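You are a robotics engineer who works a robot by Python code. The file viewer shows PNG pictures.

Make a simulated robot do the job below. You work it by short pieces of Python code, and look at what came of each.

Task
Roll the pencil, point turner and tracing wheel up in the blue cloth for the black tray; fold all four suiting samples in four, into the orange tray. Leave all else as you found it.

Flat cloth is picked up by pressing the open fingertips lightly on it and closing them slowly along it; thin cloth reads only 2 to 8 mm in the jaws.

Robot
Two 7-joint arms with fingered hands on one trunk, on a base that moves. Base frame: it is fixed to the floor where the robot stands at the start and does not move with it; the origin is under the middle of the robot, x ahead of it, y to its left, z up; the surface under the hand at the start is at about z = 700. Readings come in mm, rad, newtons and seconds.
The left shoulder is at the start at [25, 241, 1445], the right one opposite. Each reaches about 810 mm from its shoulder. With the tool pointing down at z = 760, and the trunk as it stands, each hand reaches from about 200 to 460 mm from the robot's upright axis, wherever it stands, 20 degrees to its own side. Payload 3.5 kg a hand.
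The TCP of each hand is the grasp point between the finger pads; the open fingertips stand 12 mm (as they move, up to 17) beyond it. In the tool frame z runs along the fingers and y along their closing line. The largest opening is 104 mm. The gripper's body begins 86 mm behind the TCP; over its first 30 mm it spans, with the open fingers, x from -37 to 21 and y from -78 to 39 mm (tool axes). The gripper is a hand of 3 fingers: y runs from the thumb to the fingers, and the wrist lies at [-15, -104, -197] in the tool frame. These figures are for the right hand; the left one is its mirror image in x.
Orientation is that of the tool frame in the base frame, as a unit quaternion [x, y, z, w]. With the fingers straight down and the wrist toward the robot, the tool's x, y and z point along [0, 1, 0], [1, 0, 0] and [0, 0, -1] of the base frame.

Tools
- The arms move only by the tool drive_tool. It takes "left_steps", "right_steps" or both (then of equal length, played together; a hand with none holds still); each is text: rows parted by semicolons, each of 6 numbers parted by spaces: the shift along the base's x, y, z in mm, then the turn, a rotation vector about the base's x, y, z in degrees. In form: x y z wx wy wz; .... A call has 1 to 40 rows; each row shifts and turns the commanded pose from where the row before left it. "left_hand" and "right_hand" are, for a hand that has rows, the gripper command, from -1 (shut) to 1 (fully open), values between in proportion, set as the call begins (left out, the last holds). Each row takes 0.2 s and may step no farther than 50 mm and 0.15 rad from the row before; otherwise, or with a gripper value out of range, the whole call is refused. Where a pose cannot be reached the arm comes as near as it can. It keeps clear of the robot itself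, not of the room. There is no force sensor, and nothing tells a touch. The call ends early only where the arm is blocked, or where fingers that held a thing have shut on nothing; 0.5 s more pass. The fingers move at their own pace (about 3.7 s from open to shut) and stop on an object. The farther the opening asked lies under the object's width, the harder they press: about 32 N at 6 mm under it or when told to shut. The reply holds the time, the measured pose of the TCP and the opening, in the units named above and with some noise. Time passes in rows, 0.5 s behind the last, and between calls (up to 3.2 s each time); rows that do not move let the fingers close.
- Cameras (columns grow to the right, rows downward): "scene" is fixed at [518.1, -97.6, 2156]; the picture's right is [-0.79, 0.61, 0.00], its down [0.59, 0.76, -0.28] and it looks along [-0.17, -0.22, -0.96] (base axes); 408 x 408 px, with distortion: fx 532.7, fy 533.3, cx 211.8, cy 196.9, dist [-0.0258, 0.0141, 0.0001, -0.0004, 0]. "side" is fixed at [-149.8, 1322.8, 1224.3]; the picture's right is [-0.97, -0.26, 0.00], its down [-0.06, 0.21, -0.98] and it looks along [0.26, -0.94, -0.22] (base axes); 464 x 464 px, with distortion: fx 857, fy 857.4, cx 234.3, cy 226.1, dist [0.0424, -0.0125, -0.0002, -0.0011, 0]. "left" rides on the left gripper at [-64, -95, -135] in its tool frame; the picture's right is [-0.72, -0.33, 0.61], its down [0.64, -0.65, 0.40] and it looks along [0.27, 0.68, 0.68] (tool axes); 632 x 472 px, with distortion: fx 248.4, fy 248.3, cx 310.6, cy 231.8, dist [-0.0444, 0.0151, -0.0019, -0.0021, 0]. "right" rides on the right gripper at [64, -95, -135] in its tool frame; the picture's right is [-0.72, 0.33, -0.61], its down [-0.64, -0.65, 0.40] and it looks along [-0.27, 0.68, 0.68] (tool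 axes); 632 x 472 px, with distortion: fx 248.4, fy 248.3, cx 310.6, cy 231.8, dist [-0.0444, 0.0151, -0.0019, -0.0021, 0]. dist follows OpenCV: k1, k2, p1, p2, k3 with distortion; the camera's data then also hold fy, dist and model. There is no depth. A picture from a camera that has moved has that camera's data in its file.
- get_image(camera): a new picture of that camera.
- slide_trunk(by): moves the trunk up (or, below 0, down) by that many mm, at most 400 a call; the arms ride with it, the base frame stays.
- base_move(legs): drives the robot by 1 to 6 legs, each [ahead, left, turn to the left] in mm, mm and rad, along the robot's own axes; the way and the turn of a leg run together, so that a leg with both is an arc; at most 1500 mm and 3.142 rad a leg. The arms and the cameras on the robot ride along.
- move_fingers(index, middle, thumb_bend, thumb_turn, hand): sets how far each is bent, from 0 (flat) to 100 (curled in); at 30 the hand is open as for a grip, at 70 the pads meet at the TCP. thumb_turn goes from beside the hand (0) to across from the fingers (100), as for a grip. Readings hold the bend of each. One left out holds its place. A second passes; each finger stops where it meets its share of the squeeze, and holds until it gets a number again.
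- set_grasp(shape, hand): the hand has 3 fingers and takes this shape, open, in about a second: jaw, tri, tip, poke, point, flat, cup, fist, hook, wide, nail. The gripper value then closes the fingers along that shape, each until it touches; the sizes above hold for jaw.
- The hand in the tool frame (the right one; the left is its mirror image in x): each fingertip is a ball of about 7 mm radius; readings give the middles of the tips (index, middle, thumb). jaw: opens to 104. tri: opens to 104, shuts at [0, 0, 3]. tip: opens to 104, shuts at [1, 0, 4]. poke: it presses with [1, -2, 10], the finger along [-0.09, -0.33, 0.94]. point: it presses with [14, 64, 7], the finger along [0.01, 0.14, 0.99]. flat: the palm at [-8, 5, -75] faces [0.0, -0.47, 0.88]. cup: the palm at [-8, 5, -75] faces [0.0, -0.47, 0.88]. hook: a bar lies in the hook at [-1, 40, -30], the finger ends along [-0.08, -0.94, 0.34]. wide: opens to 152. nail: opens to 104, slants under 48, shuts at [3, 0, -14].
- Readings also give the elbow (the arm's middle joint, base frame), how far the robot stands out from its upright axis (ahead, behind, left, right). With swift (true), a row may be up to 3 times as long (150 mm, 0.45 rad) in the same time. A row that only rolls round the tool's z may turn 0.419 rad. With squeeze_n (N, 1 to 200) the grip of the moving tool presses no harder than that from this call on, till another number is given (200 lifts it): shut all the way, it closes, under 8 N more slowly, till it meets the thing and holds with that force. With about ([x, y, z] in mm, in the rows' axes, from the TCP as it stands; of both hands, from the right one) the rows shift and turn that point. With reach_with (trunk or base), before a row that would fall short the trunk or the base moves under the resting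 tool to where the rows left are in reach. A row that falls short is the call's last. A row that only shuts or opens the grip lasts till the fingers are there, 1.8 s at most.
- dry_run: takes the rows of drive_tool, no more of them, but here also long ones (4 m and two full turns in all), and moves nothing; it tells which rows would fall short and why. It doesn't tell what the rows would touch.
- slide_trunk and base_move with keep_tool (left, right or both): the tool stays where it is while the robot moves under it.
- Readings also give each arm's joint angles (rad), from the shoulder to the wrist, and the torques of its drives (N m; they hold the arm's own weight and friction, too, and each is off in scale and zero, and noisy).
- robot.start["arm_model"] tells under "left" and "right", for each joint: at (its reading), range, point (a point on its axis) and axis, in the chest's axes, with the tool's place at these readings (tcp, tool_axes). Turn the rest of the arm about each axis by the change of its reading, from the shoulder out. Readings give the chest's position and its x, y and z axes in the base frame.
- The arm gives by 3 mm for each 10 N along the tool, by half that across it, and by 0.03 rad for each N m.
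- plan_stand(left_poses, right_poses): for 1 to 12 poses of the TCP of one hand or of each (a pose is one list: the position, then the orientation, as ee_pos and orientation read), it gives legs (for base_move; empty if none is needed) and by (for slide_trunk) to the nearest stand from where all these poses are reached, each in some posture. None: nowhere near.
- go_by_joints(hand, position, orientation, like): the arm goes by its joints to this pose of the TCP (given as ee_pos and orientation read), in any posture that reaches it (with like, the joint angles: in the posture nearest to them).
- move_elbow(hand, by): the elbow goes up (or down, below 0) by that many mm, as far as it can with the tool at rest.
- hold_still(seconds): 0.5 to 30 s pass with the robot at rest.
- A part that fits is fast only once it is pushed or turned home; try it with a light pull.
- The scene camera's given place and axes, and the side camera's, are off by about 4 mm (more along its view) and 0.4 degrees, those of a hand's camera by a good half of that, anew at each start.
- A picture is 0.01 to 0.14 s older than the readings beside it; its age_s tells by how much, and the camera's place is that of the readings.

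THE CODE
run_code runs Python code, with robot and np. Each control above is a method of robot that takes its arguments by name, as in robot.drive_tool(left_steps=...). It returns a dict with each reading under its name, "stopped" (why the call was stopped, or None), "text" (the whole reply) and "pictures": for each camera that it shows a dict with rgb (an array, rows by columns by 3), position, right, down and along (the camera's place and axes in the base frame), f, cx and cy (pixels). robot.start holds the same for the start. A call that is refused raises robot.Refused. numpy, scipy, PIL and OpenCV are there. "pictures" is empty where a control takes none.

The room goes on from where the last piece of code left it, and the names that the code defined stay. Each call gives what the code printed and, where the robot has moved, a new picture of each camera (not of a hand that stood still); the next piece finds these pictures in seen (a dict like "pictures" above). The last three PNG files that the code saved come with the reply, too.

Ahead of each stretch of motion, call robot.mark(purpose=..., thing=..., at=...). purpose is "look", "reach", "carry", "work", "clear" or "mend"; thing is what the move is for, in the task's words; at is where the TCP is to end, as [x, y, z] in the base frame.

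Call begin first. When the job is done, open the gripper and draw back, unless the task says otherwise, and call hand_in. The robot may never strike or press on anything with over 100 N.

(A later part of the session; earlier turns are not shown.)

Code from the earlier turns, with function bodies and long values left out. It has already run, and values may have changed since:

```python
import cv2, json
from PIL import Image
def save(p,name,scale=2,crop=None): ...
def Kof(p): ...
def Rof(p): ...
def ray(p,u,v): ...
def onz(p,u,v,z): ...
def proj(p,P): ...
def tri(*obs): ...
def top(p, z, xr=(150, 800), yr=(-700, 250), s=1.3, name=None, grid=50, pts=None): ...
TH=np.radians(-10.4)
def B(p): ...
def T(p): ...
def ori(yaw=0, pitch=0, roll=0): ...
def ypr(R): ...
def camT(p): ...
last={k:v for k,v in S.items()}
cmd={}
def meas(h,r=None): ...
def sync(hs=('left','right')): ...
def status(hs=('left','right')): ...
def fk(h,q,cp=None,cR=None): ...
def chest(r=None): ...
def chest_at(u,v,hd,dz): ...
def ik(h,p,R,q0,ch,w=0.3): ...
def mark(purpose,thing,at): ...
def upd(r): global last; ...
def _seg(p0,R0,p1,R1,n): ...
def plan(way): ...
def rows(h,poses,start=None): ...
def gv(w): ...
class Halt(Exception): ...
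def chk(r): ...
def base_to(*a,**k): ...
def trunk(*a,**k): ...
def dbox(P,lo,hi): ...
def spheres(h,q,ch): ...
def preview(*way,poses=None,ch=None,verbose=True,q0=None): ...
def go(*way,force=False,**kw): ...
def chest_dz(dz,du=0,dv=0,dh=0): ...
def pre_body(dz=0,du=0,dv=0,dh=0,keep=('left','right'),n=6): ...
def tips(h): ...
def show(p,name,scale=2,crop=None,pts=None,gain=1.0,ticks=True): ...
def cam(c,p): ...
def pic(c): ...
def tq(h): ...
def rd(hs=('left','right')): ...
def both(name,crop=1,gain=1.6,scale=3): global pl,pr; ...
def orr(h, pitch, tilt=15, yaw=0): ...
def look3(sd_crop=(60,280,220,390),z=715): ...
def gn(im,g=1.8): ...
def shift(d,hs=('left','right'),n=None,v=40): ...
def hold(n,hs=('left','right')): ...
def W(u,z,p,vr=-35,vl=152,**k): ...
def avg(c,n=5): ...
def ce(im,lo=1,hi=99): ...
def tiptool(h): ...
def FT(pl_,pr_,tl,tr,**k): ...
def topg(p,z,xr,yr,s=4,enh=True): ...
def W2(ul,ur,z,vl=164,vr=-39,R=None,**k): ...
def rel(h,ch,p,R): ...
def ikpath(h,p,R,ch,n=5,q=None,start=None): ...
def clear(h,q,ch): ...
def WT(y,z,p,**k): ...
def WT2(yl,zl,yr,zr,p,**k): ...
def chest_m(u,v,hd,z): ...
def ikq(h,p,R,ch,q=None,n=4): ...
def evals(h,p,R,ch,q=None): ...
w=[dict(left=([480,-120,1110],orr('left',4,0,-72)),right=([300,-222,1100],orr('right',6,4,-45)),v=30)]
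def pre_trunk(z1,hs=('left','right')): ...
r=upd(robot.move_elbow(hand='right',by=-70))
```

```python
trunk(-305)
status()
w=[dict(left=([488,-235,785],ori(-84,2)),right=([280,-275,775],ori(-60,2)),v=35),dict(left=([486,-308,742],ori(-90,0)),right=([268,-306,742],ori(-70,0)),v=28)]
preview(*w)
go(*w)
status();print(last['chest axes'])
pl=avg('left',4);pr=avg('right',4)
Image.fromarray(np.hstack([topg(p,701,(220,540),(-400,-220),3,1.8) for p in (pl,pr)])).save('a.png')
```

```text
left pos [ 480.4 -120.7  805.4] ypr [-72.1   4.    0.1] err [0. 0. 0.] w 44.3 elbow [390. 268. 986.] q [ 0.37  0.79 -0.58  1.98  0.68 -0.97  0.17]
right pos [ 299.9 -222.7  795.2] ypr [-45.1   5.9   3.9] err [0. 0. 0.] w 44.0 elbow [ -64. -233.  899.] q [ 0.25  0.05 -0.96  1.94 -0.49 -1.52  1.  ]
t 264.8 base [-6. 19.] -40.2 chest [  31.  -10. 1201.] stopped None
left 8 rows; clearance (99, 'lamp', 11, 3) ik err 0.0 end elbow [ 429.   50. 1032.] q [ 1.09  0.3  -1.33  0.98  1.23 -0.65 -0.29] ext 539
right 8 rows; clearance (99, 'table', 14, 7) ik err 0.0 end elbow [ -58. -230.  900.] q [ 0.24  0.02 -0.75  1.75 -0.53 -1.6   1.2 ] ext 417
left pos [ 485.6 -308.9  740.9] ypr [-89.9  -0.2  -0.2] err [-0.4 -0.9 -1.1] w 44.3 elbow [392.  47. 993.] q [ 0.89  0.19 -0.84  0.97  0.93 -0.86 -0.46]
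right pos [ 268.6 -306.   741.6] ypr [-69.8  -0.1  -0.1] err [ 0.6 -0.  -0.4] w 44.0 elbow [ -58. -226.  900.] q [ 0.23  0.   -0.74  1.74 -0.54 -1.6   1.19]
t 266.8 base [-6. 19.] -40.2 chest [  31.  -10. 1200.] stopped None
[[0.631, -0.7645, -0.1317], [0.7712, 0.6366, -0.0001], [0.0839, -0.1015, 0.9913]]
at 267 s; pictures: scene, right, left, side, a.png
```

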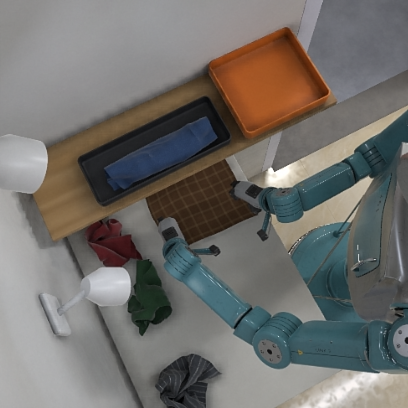

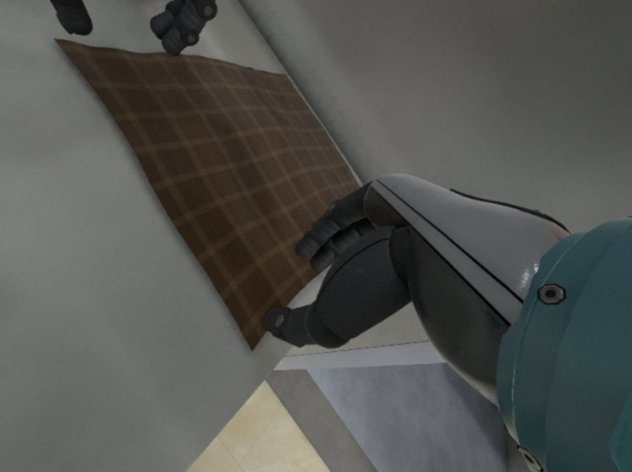

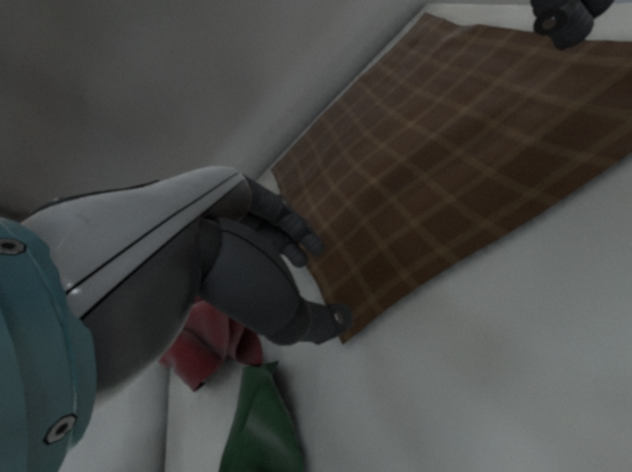

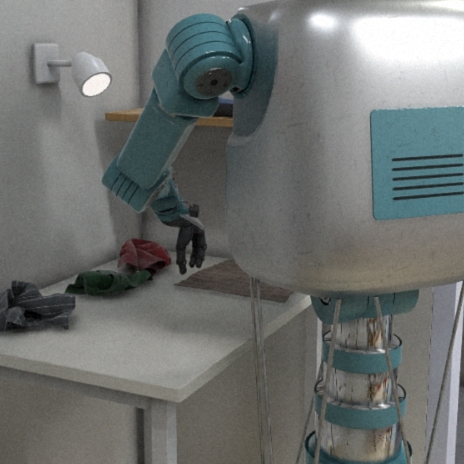

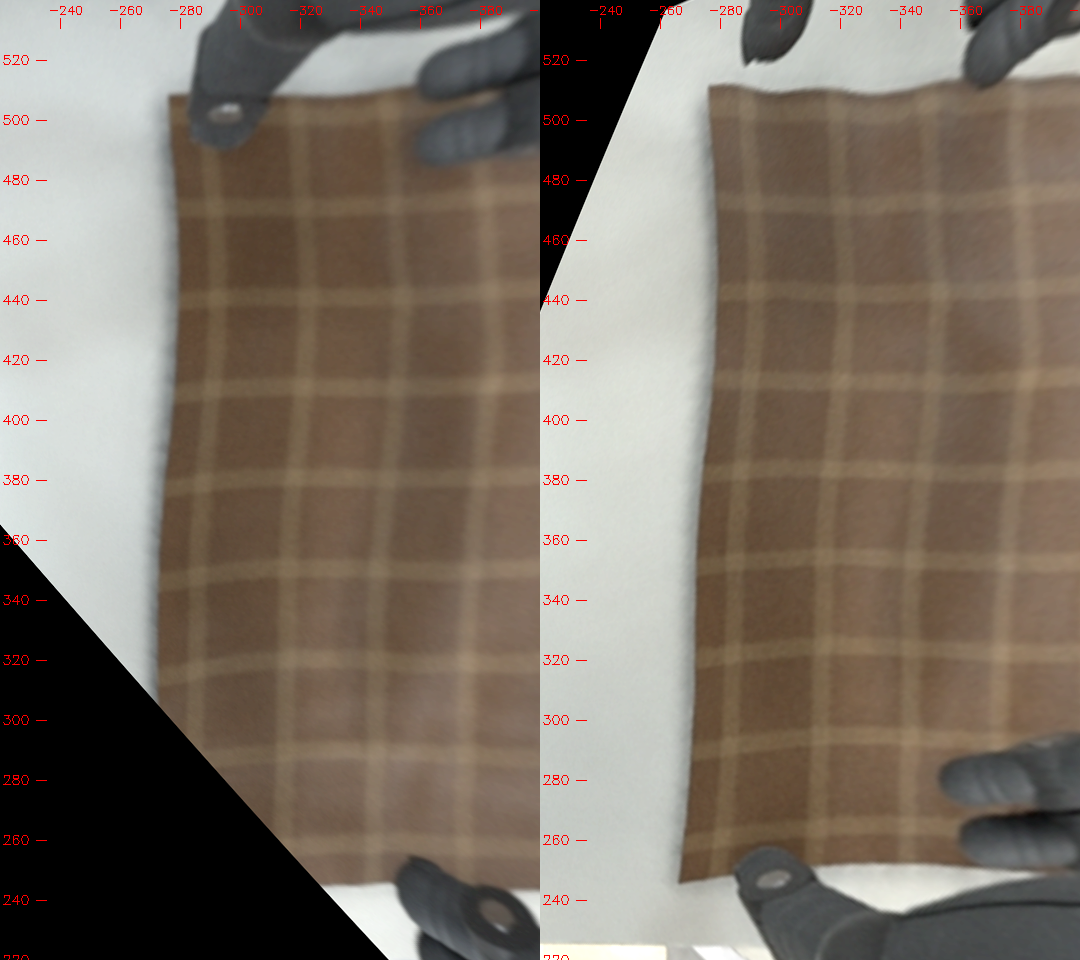

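```python
def grip_kw(hs,w): return {('L' if h=='left' else 'R'):w for h in hs}
def pinch(tg,z=709.5,steps=(32,20),sh=4.5,sq=13):
    hs=list(tg)
    def Wp(k,zz,**kw): return dict({h:(np.r_[np.array(p[:2])+R.apply([0,1,0])[:2]*sh*k,zz+(p[2] if len(p)>2 else 0)],R) for h,(p,R) in tg.items()},**kw)
    go(Wp(0,z+10,v=14),Wp(0,z,n=2))
    for i,w in enumerate(steps): go(Wp(i+1,z,n=2),squeeze_n=7,**grip_kw(hs,w))
    go(Wp(len(steps)+1,z+0.5,n=5),squeeze_n=7,**grip_kw(hs,0))
    go(Wp(len(steps)+1,z+2,n=2),squeeze_n=sq,**grip_kw(hs,0))
    for h in hs: print(h,last[h+'_width'],tiptool(h).round(1).tolist())
pinch({'left':([488,-311],ori(-90,0)),'right':([271,-300.5],ori(-70,0))})
go(shift([0,8,22],n=4))
status();print(tiptool('left').round(1),tiptool('right').round(1));both('a.png',2,2.6)
```

```text
left 6.2 [[-6.0, 8.0, 3.2], [11.0, 8.1, 2.5], [-1.5, -5.9, 1.3]]
right 4.6 [[6.0, 6.7, 3.0], [-11.2, 8.0, 3.2], [1.1, -7.0, 2.3]]
left pos [ 487.5 -317.   732.7] ypr [-89.9  -0.2  -0.2] err [-0.5 -0.5 -0.8] w 5.1 elbow [388.  32. 996.] q [ 0.91  0.14 -0.83  0.87  0.94 -0.83 -0.52]
right pos [ 275.7 -305.6  733.6] ypr [-69.8  -0.1  -0.1] err [ 0.1 -0.4  0.1] w 3.2 elbow [ -52. -227.  901.] q [ 0.25 -0.   -0.74  1.69 -0.54 -1.57  1.21]
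t 273.8 base [-6. 19.] -40.2 chest [  31.  -10. 1200.] stopped None
[[-5.2  8.7  3. ]
 [ 9.9  6.9  3.3]
 [-0.3 -6.1  1.5]] [[  7.2   6.8   3.4]
 [-11.4   5.    3.4]
 [  0.9  -6.2   2. ]]
at 274 s; pictures: scene, right, left, side, a.png
```

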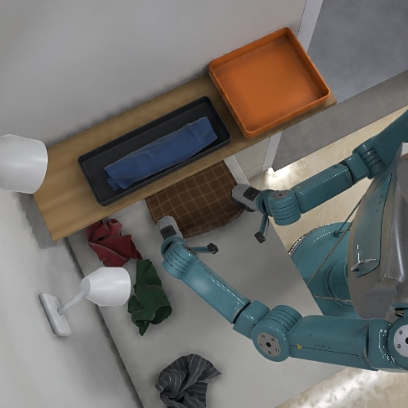

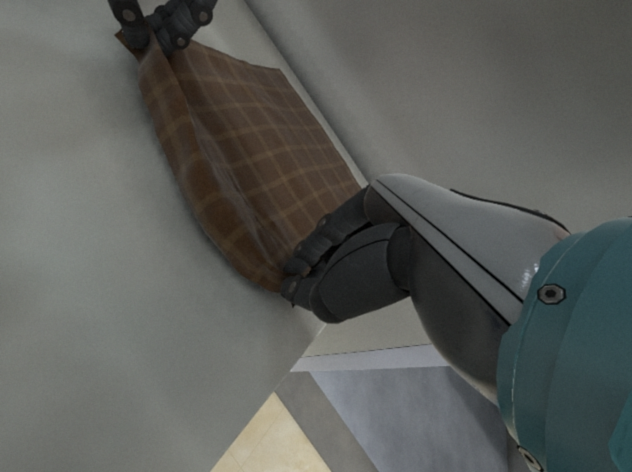

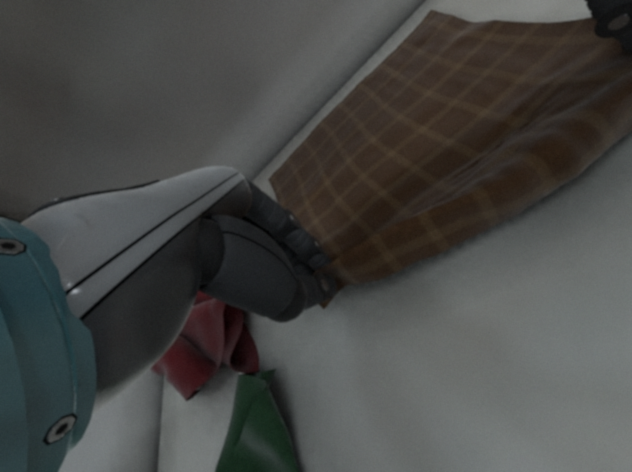

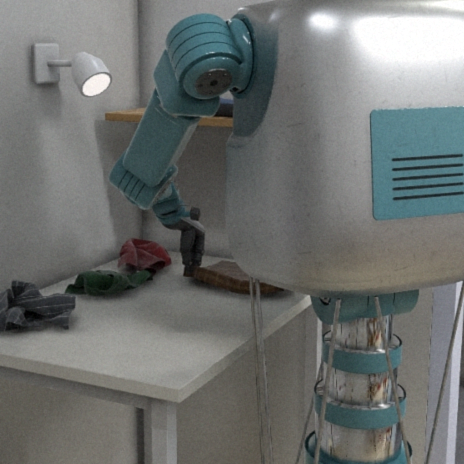

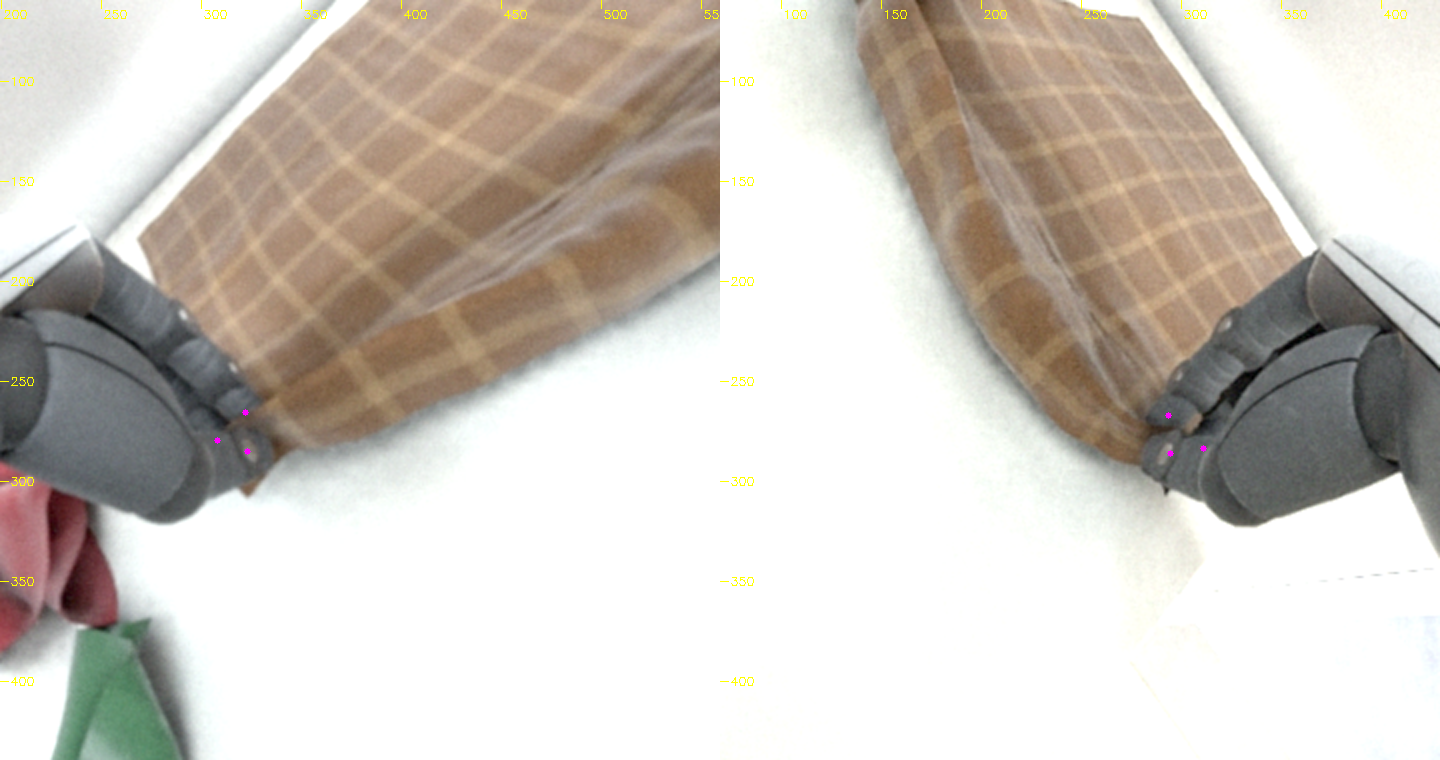

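```python
def pair(c,yaw,z,half=108,pitch=0,dl=0,dr=0,dz=0,**k):
    n=np.array([-np.sin(np.radians(yaw)),np.cos(np.radians(yaw))])*half;c=np.array(c,float)
    return dict(left=(np.r_[c+n,z+dz],ori(yaw+dl,pitch)),right=(np.r_[c-n,z-dz],ori(yaw+dr,pitch)),**k)
w=[pair((385,-245),-80,790,pitch=4,dr=20,v=25),pair((385,-190),-62,880,pitch=12,dr=20,v=30)]
preview(*w)
mark('work','brown suiting sample',(287,-241,950))
go(*w)
status();pre_trunk(1270)
```

```text
left 10 rows; clearance (102, 'table', 14, 0) ik err 0.0 end elbow [371. 255. 965.] q [ 0.32  0.68 -0.42  2.19  0.47 -1.15  0.36] ext 317
right 10 rows; clearance (102, 'table', 14, 0) ik err 0.0 end elbow [ -56. -211.  900.] q [ 0.22 -0.03 -0.9   2.17 -0.61 -1.65  0.71] ext 321
left pos [ 480.3 -139.7  879.6] ypr [-61.8  11.9  -0.1] err [-0.1 -0.4 -0.4] w 5.1 elbow [385. 261. 979.] q [ 0.36  0.75 -0.49  2.19  0.47 -1.12  0.44]
right pos [ 289.7 -241.2  880.5] ypr [-42.1  12.   -0.1] err [ 0.1 -0.5  0.5] w 2.4 elbow [ -46. -247.  904.] q [ 0.33  0.05 -0.99  2.17 -0.54 -1.73  0.83]
t 276.2 base [-6. 19.] -40.2 chest [  31.  -10. 1201.] stopped None
left (1270, (95, 'lamp', 14), [377.0, 260.0, 1050.0]) (1270, (95, 'lamp', 14), [377.0, 260.0, 1050.0])
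right (1270, (72, 'shelf', 5), [-50.0, -249.0, 979.0]) (1270, (72, 'shelf', 5), [-50.0, -249.0, 979.0])
at 276 s; pictures: scene, right, left, side
```

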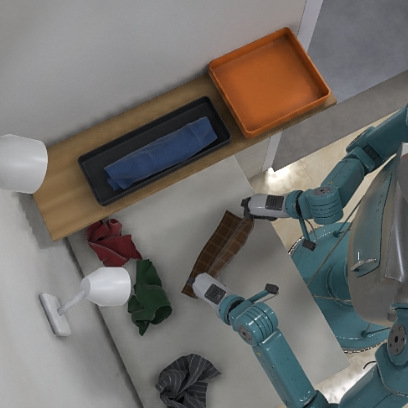

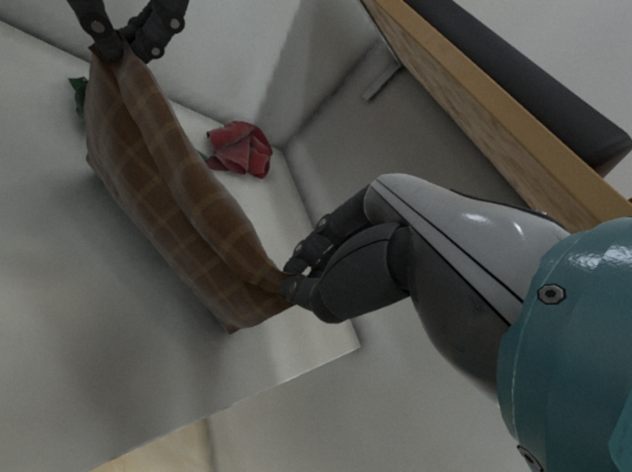

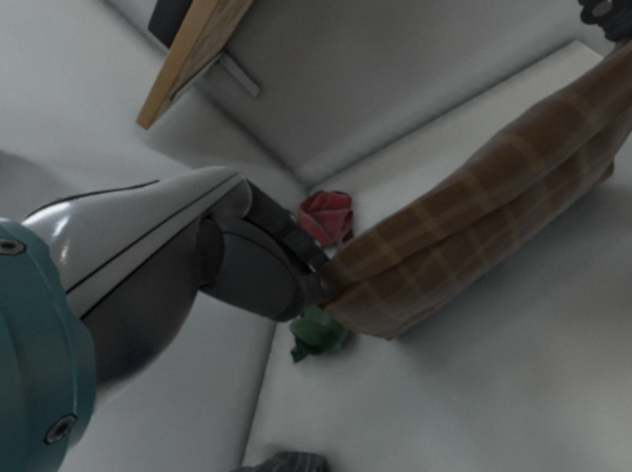

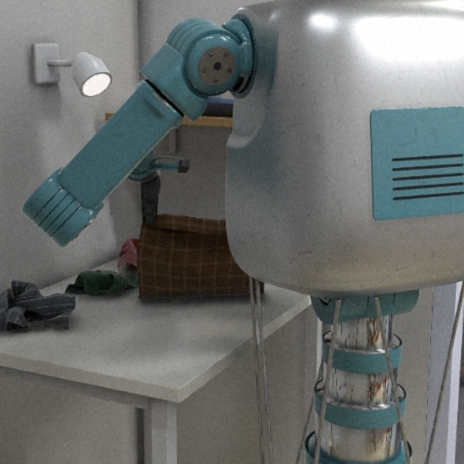

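```python
for st in [(-55,100,-15,1270),(-45,100,-5,1270)]:
    ch=chest_m(*st)
    for yaw,c in ((0,(410,-70)),(-15,(395,-75)),(-25,(380,-80))): print(st,yaw,evals('right',[*c,712],ori(yaw+90,0),ch))
trunk(70)
base_to(-55,100,-14)
status();sd=avg('side',4);show(sd,'c.png',3,(0,130,300,410),None,1.5)
```

```text
(-55, 100, -15, 1270) 0 r e21 ext583 m0.16@3 c(77, 'table', 14) el[ 174. -158. 1088.]
(-55, 100, -15, 1270) -15 r e0 ext578 m0.41@3 c(69, 'table', 14) el[ 148. -188. 1062.]
(-55, 100, -15, 1270) -25 r e0 ext553 m0.62@1 c(45, 'shelf', 5) el[ 108. -235. 1040.]
(-45, 100, -5, 1270) 0 r e0 ext570 m0.58@3 c(69, 'table', 14) el[ 190. -210. 1057.]
(-45, 100, -5, 1270) -15 r e0 ext538 m0.84@1 c(17, 'shelf', 5) el[ 155. -263. 1049.]
(-45, 100, -5, 1270) -25 r e0 ext514 m0.93@1 c(-7, 'shelf', 5) el[ 128. -287. 1044.]
left pos [451.7 173.  949. ] ypr [-35.3  11.7  -0.2] err [0. 0. 0.] w 5.1 elbow [ 177.  480. 1043.] q [ 0.35  0.69 -0.48  2.12  0.5  -1.13  0.38]
right pos [327.   -2.5 949.8] ypr [-15.4  12.3  -0. ] err [0. 0. 0.] w 2.4 elbow [  24. -158.  979.] q [ 0.32  0.06 -0.96  2.13 -0.49 -1.7   0.84]
t 279.9 base [-53.  99.] -13.5 chest [ -25.   93. 1270.] stopped None
at 280 s; pictures: scene, right, left, side, c.png
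```

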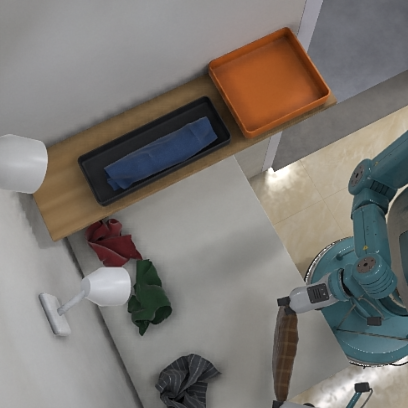

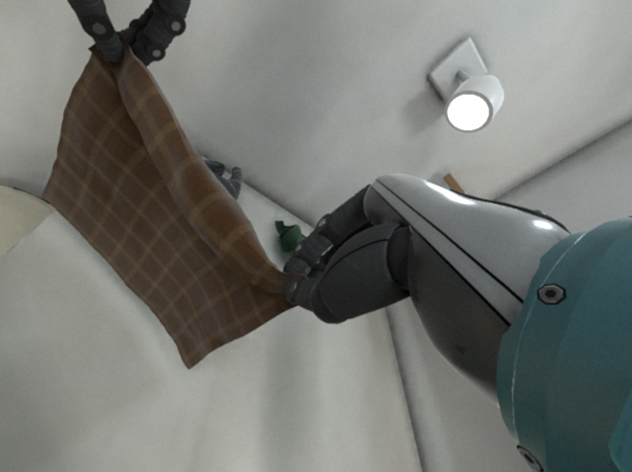

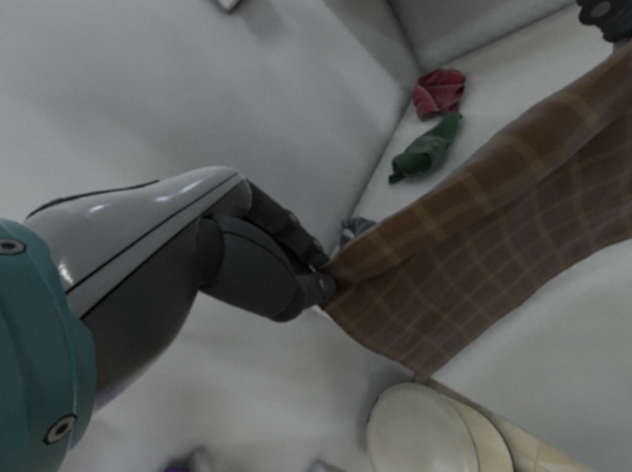

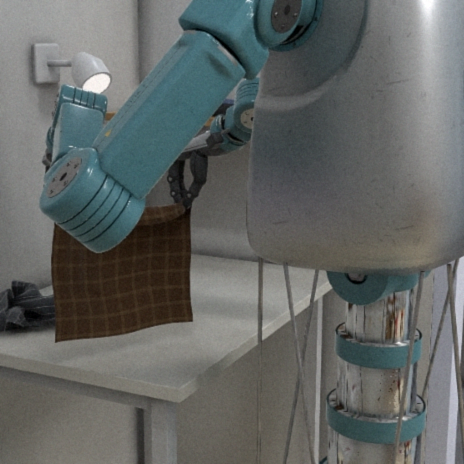

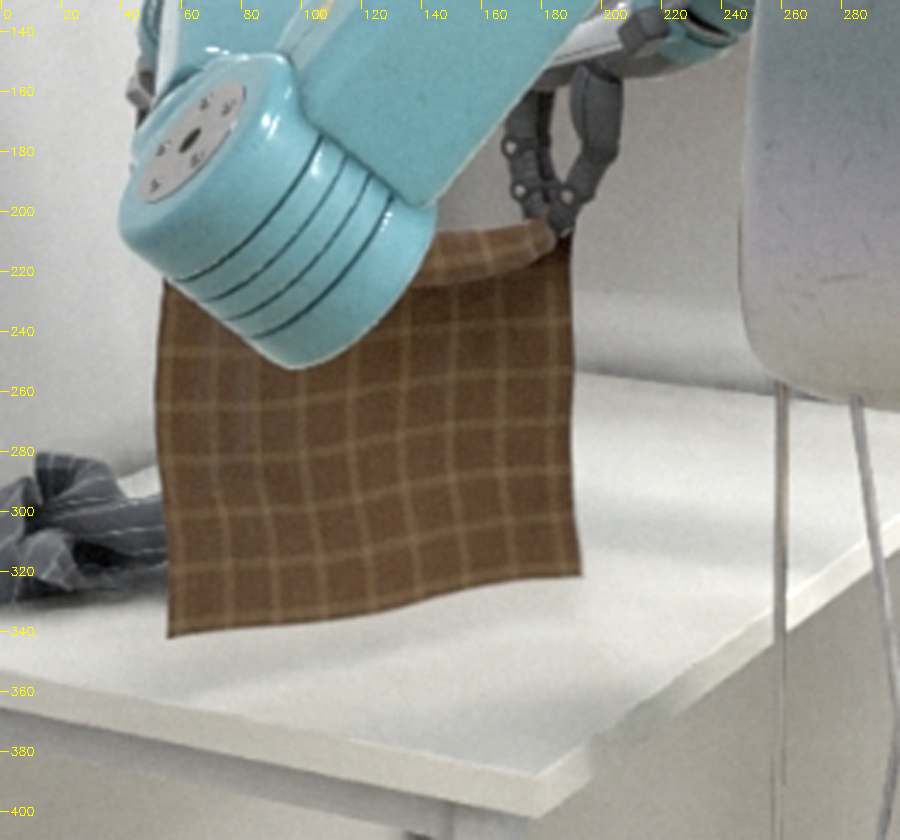

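```python
pl=pic('left');pr=pic('right')
print(tri((pr,189,368),(sd,193.5,321.5)),tri((pr,42,200),(sd,55.5,342),(pl,415,381)))
for yaw,c in ((65,(345,-85)),(65,(425,85)),(-115,(345,-85))): print(yaw,evals('right',[*c,712],ori(yaw,0),chest()))
```

```text
(array([320.1, -19.9, 725.3]), [0.8, 0.8]) (array([454. , 206.6, 738.7]), [6.7, 2.5, 8.2])
65 r e0 ext522 m0.79@1 c(9, 'shelf', 5) el[  77. -271. 1031.]
65 r e10 ext583 m0.06@1 c(74, 'table', 14) el[ 169.  -79. 1084.]
-115 r e4 ext583 m0.00@1 c(71, 'table', 14) el[ 163.  -63. 1083.]
at 282 s; pictures: none, as the robot has not moved
```

```python
def dpath(c0,yaw,pts,half=108,dl=0,dr=0,v=30):
    d=np.array([np.cos(np.radians(yaw)),np.sin(np.radians(yaw))])
    return [pair(np.array(c0)+d*s,yaw,z,half,p,dl,dr,v=v) for s,z,p in pts]
c0=(335,40);yw=-30
w=dpath(c0,yw,[(0,938,8),(14,921,8),(50,893,8),(95,853,6),(135,813,4),(165,785,2)],108,0,14)
preview(*w)
mark('work','brown suiting sample',w[-1]['right'][0])
go(*w)
status();both('a.png',2,2.2);sd=avg('side',4);show(sd,'c.png',4,(0,220,260,410),None,1.5)
```

```text
left 13 rows; clearance (142, 'table', 14, 12) ik err 0.0 end elbow [ 228.  292. 1025.] q [ 0.64  0.09 -0.62  1.06  0.22 -0.83  0.26] ext 529
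right 13 rows; clearance (67, 'shelf', 5, 12) ik err 0.0 end elbow [  52. -220.  998.] q [ 0.45  0.21 -0.7   1.44 -0.07 -1.08  0.8 ] ext 475
left pos [531.8  51.6 784.8] ypr [-30.1   2.1  -0.2] err [-0.1  0.5 -0.2] w 5.1 elbow [ 235.  301. 1030.] q [ 0.67  0.13 -0.71  1.06  0.27 -0.82  0.33]
right pos [ 423.2 -134.9  785.3] ypr [-15.8   2.    0.1] err [-0.7  1.1  0.3] w 2.4 elbow [  50. -218.  997.] q [ 0.44  0.21 -0.69  1.44 -0.08 -1.08  0.78]
t 285.1 base [-53.  99.] -13.5 chest [ -26.   94. 1270.] stopped None
at 285 s; pictures: scene, right, left, side, a.png, c.png
```

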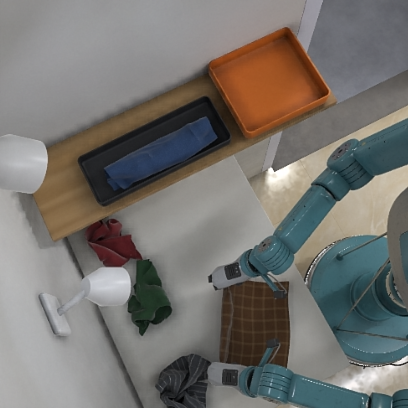

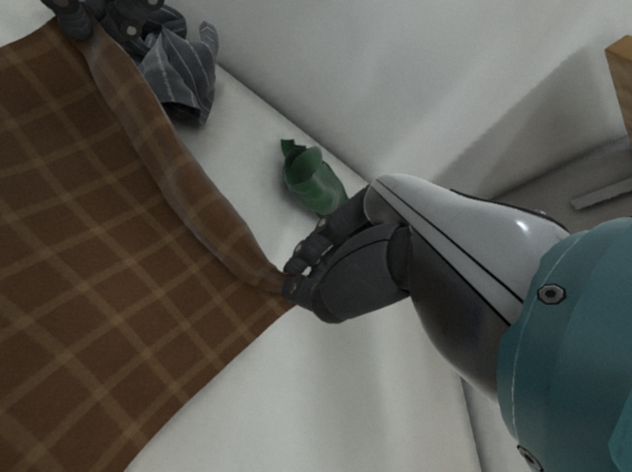

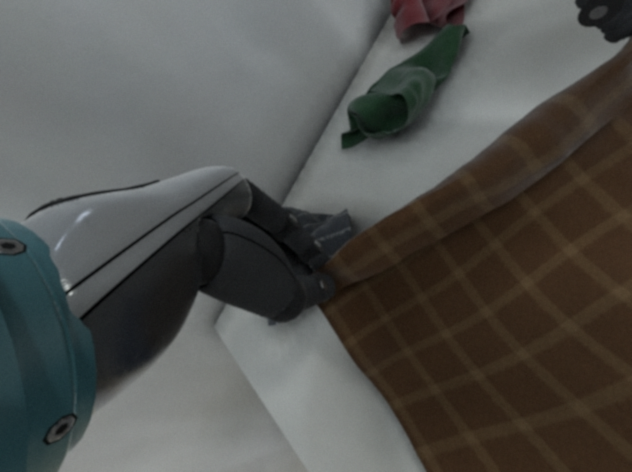

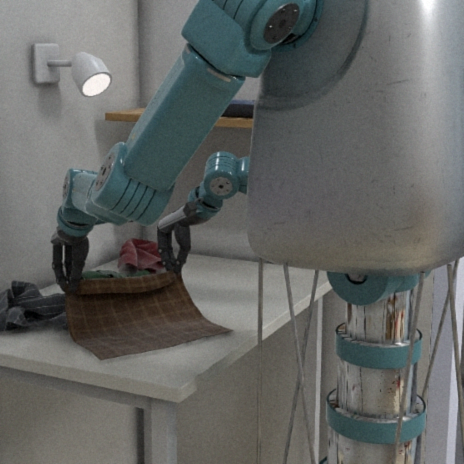

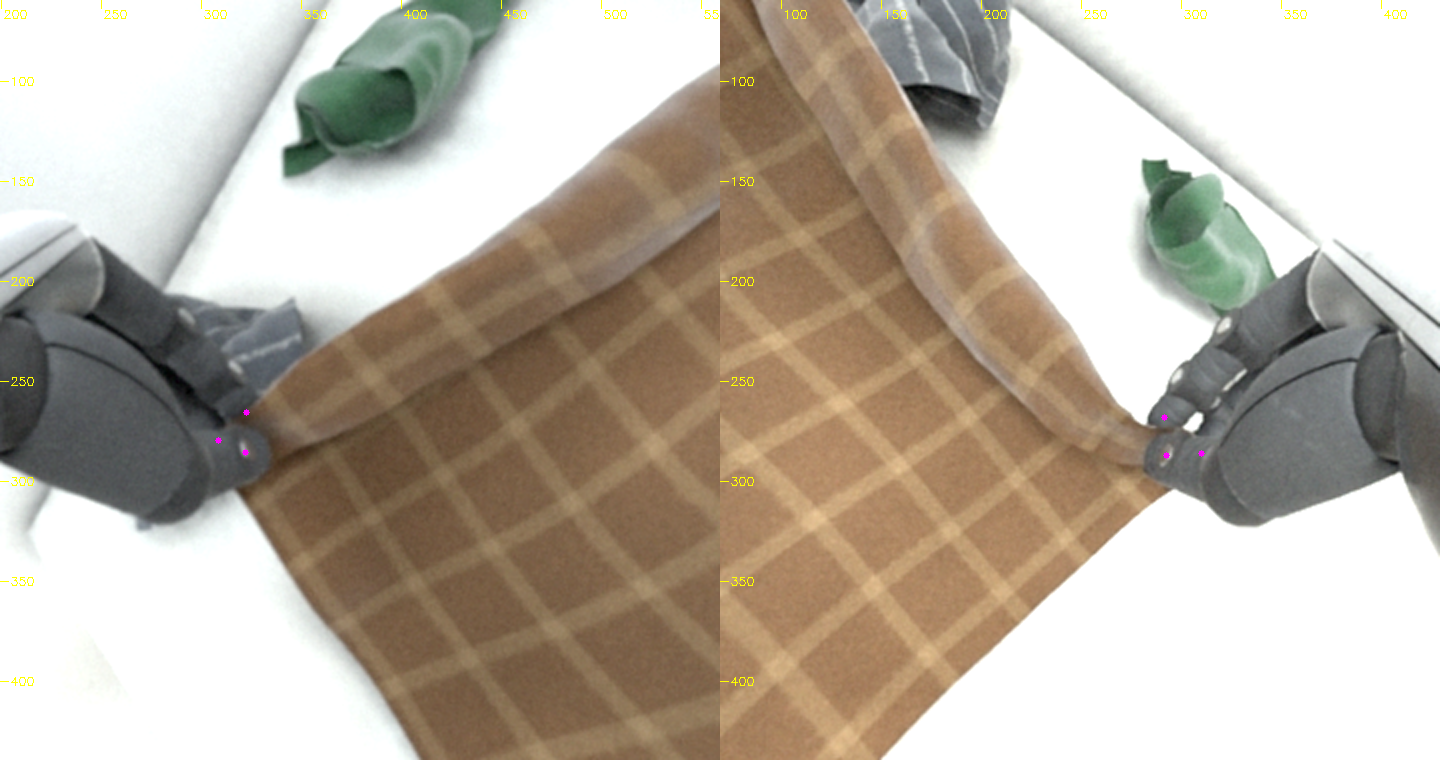

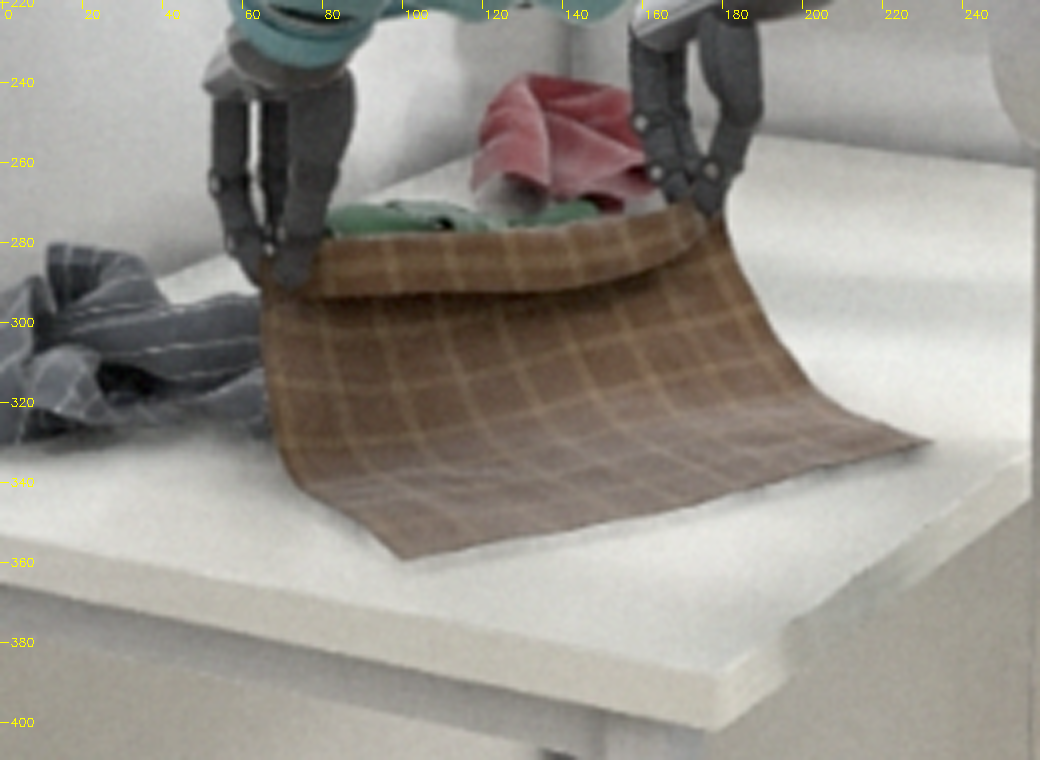

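```python
sc=avg('scene',5)
Image.fromarray(topg(sc,702,(220,560),(-200,200),3,1.6)).save('a.png')
print(onz(sd,100,359.5,701.5).round(1),onz(sd,233,330,701.5).round(1))
```

```text
[400.3 157.  701.5] [264.6 -70.4 701.5]
at 285 s; pictures: a.png
```

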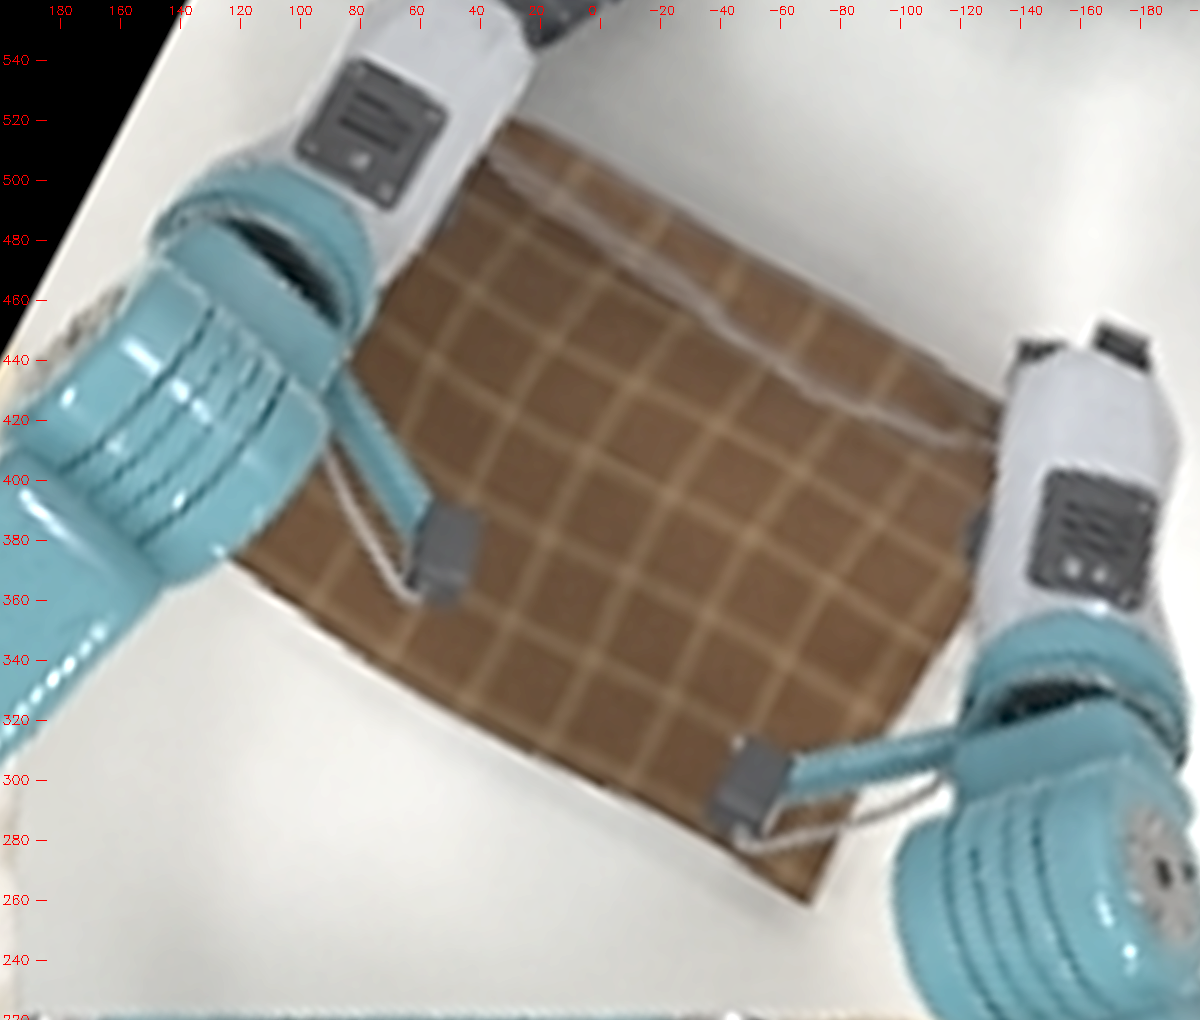

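```python
w=dpath(c0,yw,[(130,792,-6),(90,780,-18),(52,760,-30),(28,744,-35)],108,0,14,v=25)
preview(*w)
mark('work','brown suiting sample',w[-1]['right'][0])
go(*w)
status();both('a.png',2,2.2);sd=avg('side',4);show(sd,'c.png',4,(0,220,260,410),None,1.5)
```

```text
left 8 rows; clearance (79, 'table', 14, 7) ik err 0.0 end elbow [ 254.  307. 1045.] q [ 0.76  0.18 -0.93  0.99  0.64 -1.33  0.32] ext 538
right 8 rows; clearance (71, 'shelf', 5, 0) ik err 0.0 end elbow [  69. -191.  999.] q [ 0.49  0.11 -0.71  1.3   0.32 -1.52  0.69] ext 497
left pos [413.4 119.8 744.2] ypr [-30.1 -34.8  -0.2] err [0.1 0.3 0.2] w 5.1 elbow [ 238.  296. 1033.] q [ 0.69  0.12 -0.73  0.99  0.47 -1.38  0.23]
right pos [305.  -66.3 744.2] ypr [-16.  -35.    0.1] err [-0.3  1.2  0.2] w 2.4 elbow [  66. -183.  997.] q [ 0.47  0.08 -0.68  1.3   0.28 -1.53  0.66]
t 287.7 base [-53.  99.] -13.5 chest [ -26.   94. 1271.] stopped None
at 288 s; pictures: scene, right, left, side, a.png, c.png
```

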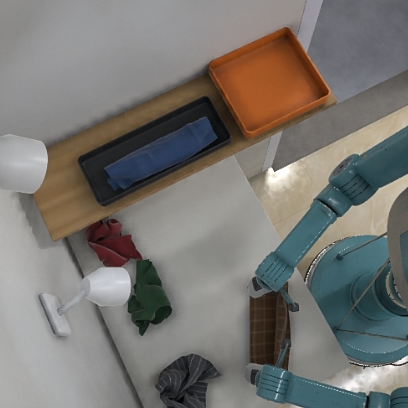

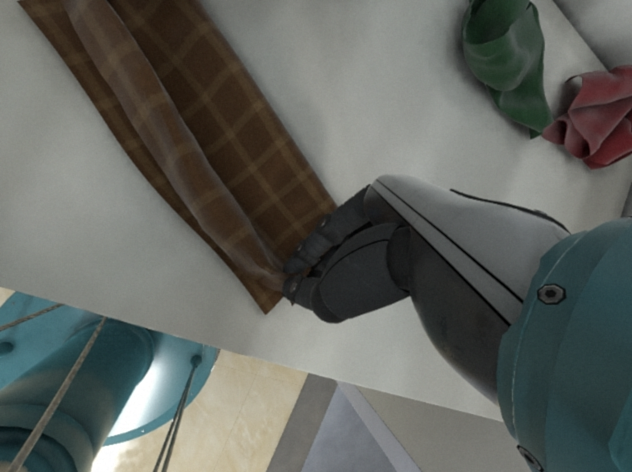

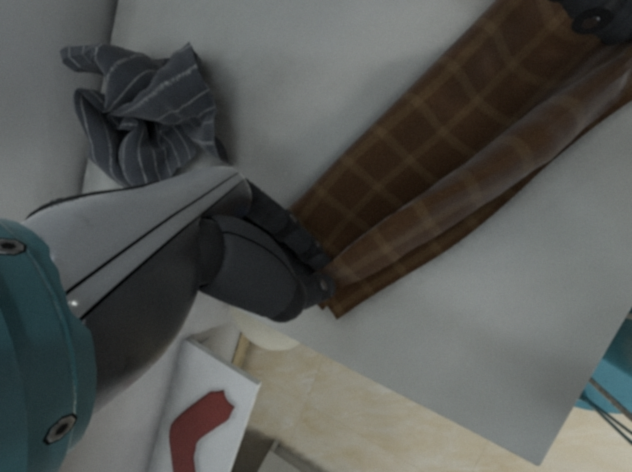

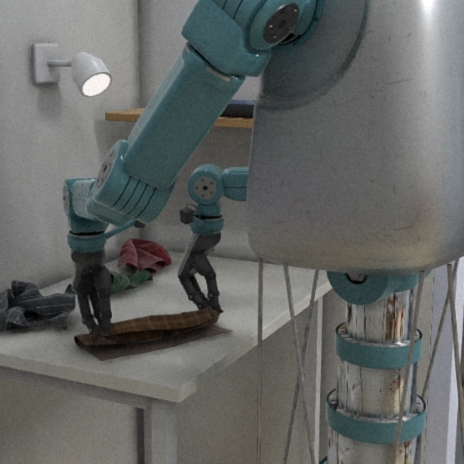

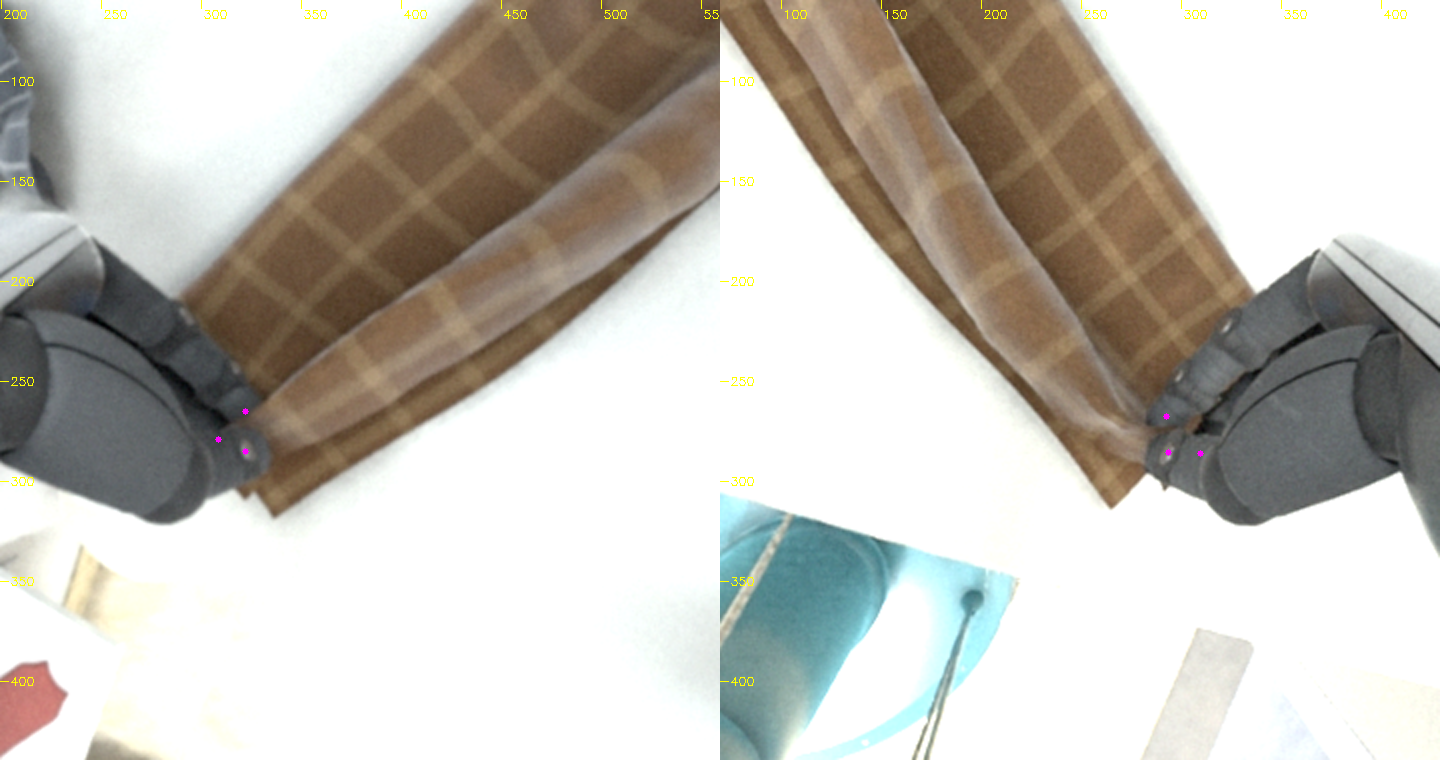

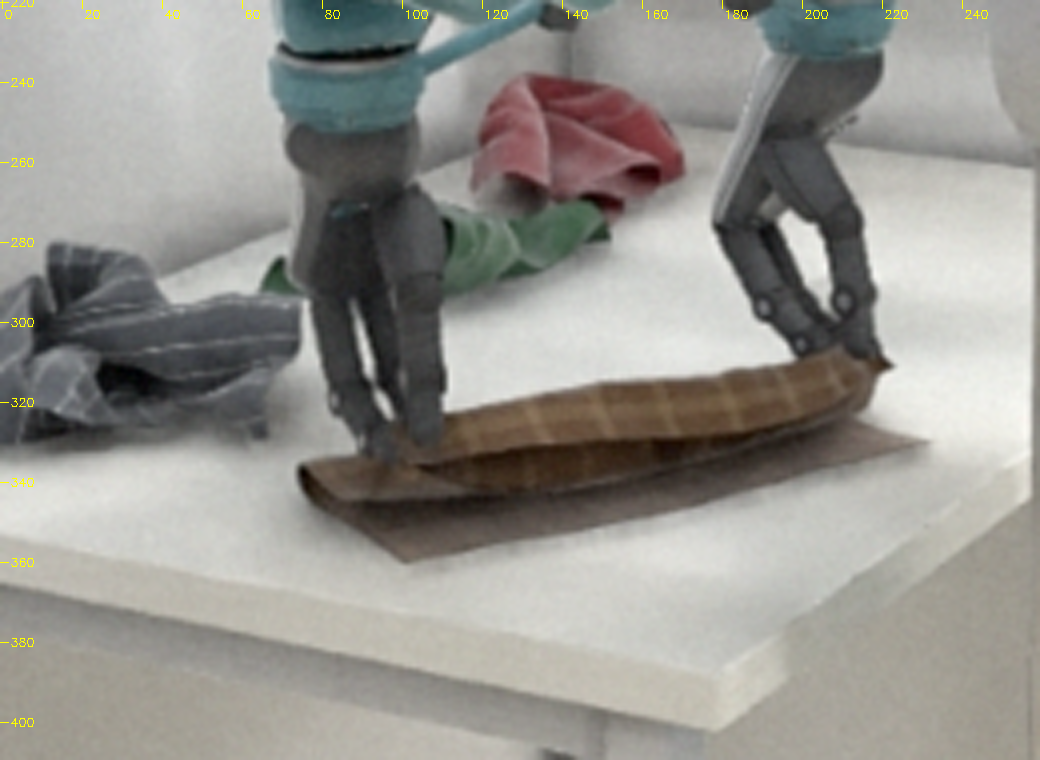

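```python
def st(P,c0,yaw): 
    a=np.radians(yaw);d=np.array(P[:2])-c0;return np.array([d@[np.cos(a),np.sin(a)],d@[-np.sin(a),np.cos(a)]]).round(1)
for p,px,z in [(pr,(203,12),707),(pr,(335,205),707),(pl,(297,210),707),(pl,(480,10),707),(pr,(266,314),701.5),(pl,(337,318),701.5),(pr,(19,3),701.5),(pr,(175,205),701.5)]:
    print(px,st(onz(p,*px,z),c0,yw))
print(st(tri((pl,322,307),(sd,101,335.5))[0],c0,yw),tri((pl,322,307),(sd,101,335.5)),st(tri((pr,292,304),(sd,222,311))[0],c0,yw))
```

```text
(203, 12) [89.1 89.5]
(335, 205) [ 95.3 -88.1]
(297, 210) [ 85. 100.]
(480, 10) [100.3 -94.1]
(266, 314) [  -8.8 -129.2]
(337, 318) [ -9.3 134.5]
(19, 3) [ -8.6 135.2]
(175, 205) [-11.2 -15.1]
[ 10.2 124. ] (array([405.8, 142.3, 737.6]), [1.0, 1.0]) [  13.9 -121.1]
at 288 s; pictures: none, as the robot has not moved
```

```python
w=dpath(c0,yw,[(75,770,-22),(135,778,-8),(178,760,-2),(150,763,-6),(115,757,-12),(85,747,-18),(60,737,-22)],108,0,14,v=25)
preview(*w)
mark('mend','brown suiting sample',w[-1]['right'][0])
go(*w)
both('a.png',2,2.2);sd=avg('side',4);show(sd,'c.png',4,(0,220,260,410),None,1.5)
def rect(p,z,c0,yaw,sr,tr,s=3,g=1.8,grid=20):
    a=np.radians(yaw);d=np.array([np.cos(a),np.sin(a)]);n=np.array([-np.sin(a),np.cos(a)])
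    H=int((sr[1]-sr[0])*s);W=int((tr[1]-tr[0])*s);S,Tt=np.meshgrid(sr[1]-np.arange(H)/s,tr[1]-np.arange(W)/s,indexing='ij')
    P=np.array(c0)+S[...,None]*d+Tt[...,None]*n
    uv=proj(p,np.c_[P.reshape(-1,2),np.full(H*W,z)]).astype(np.float32)
    im=np.ascontiguousarray(gn(cv2.remap(p['rgb'],uv[:,0].reshape(H,W),uv[:,1].reshape(H,W),cv2.INTER_CUBIC),g))
    for x in range(int(np.ceil(sr[0]/grid))*grid,int(sr[1]),grid): r=int((sr[1]-x)*s);cv2.putText(im,str(x),(2,r+4),0,0.4,(255,0,0),1);cv2.line(im,(30,r),(40,r),(255,0,0),1);cv2.line(im,(W-10,r),(W,r),(255,0,0),1)
    for y in range(int(np.ceil(tr[0]/grid))*grid,int(tr[1]),grid): c=int((tr[1]-y)*s);cv2.putText(im,str(y),(c-12,12),0,0.35,(255,0,0),1);cv2.line(im,(c,16),(c,24),(255,0,0),1)
    return im
Image.fromarray(np.vstack([rect(p,705,c0,yw,(-40,160),(-170,170),2.6) for p in (pl,pr)])).save('b.png')
```

```text
left 16 rows; clearance (84, 'table', 14, 15) ik err 0.0 end elbow [ 240.  321. 1033.] q [ 0.69  0.21 -0.89  1.08  0.51 -1.14  0.36] ext 527
right 16 rows; clearance (71, 'shelf', 5, 5) ik err 0.0 end elbow [  52. -202.  995.] q [ 0.44  0.16 -0.75  1.37  0.18 -1.35  0.75] ext 485
at 292 s; pictures: scene, right, left, side, a.png, c.png, b.png
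```

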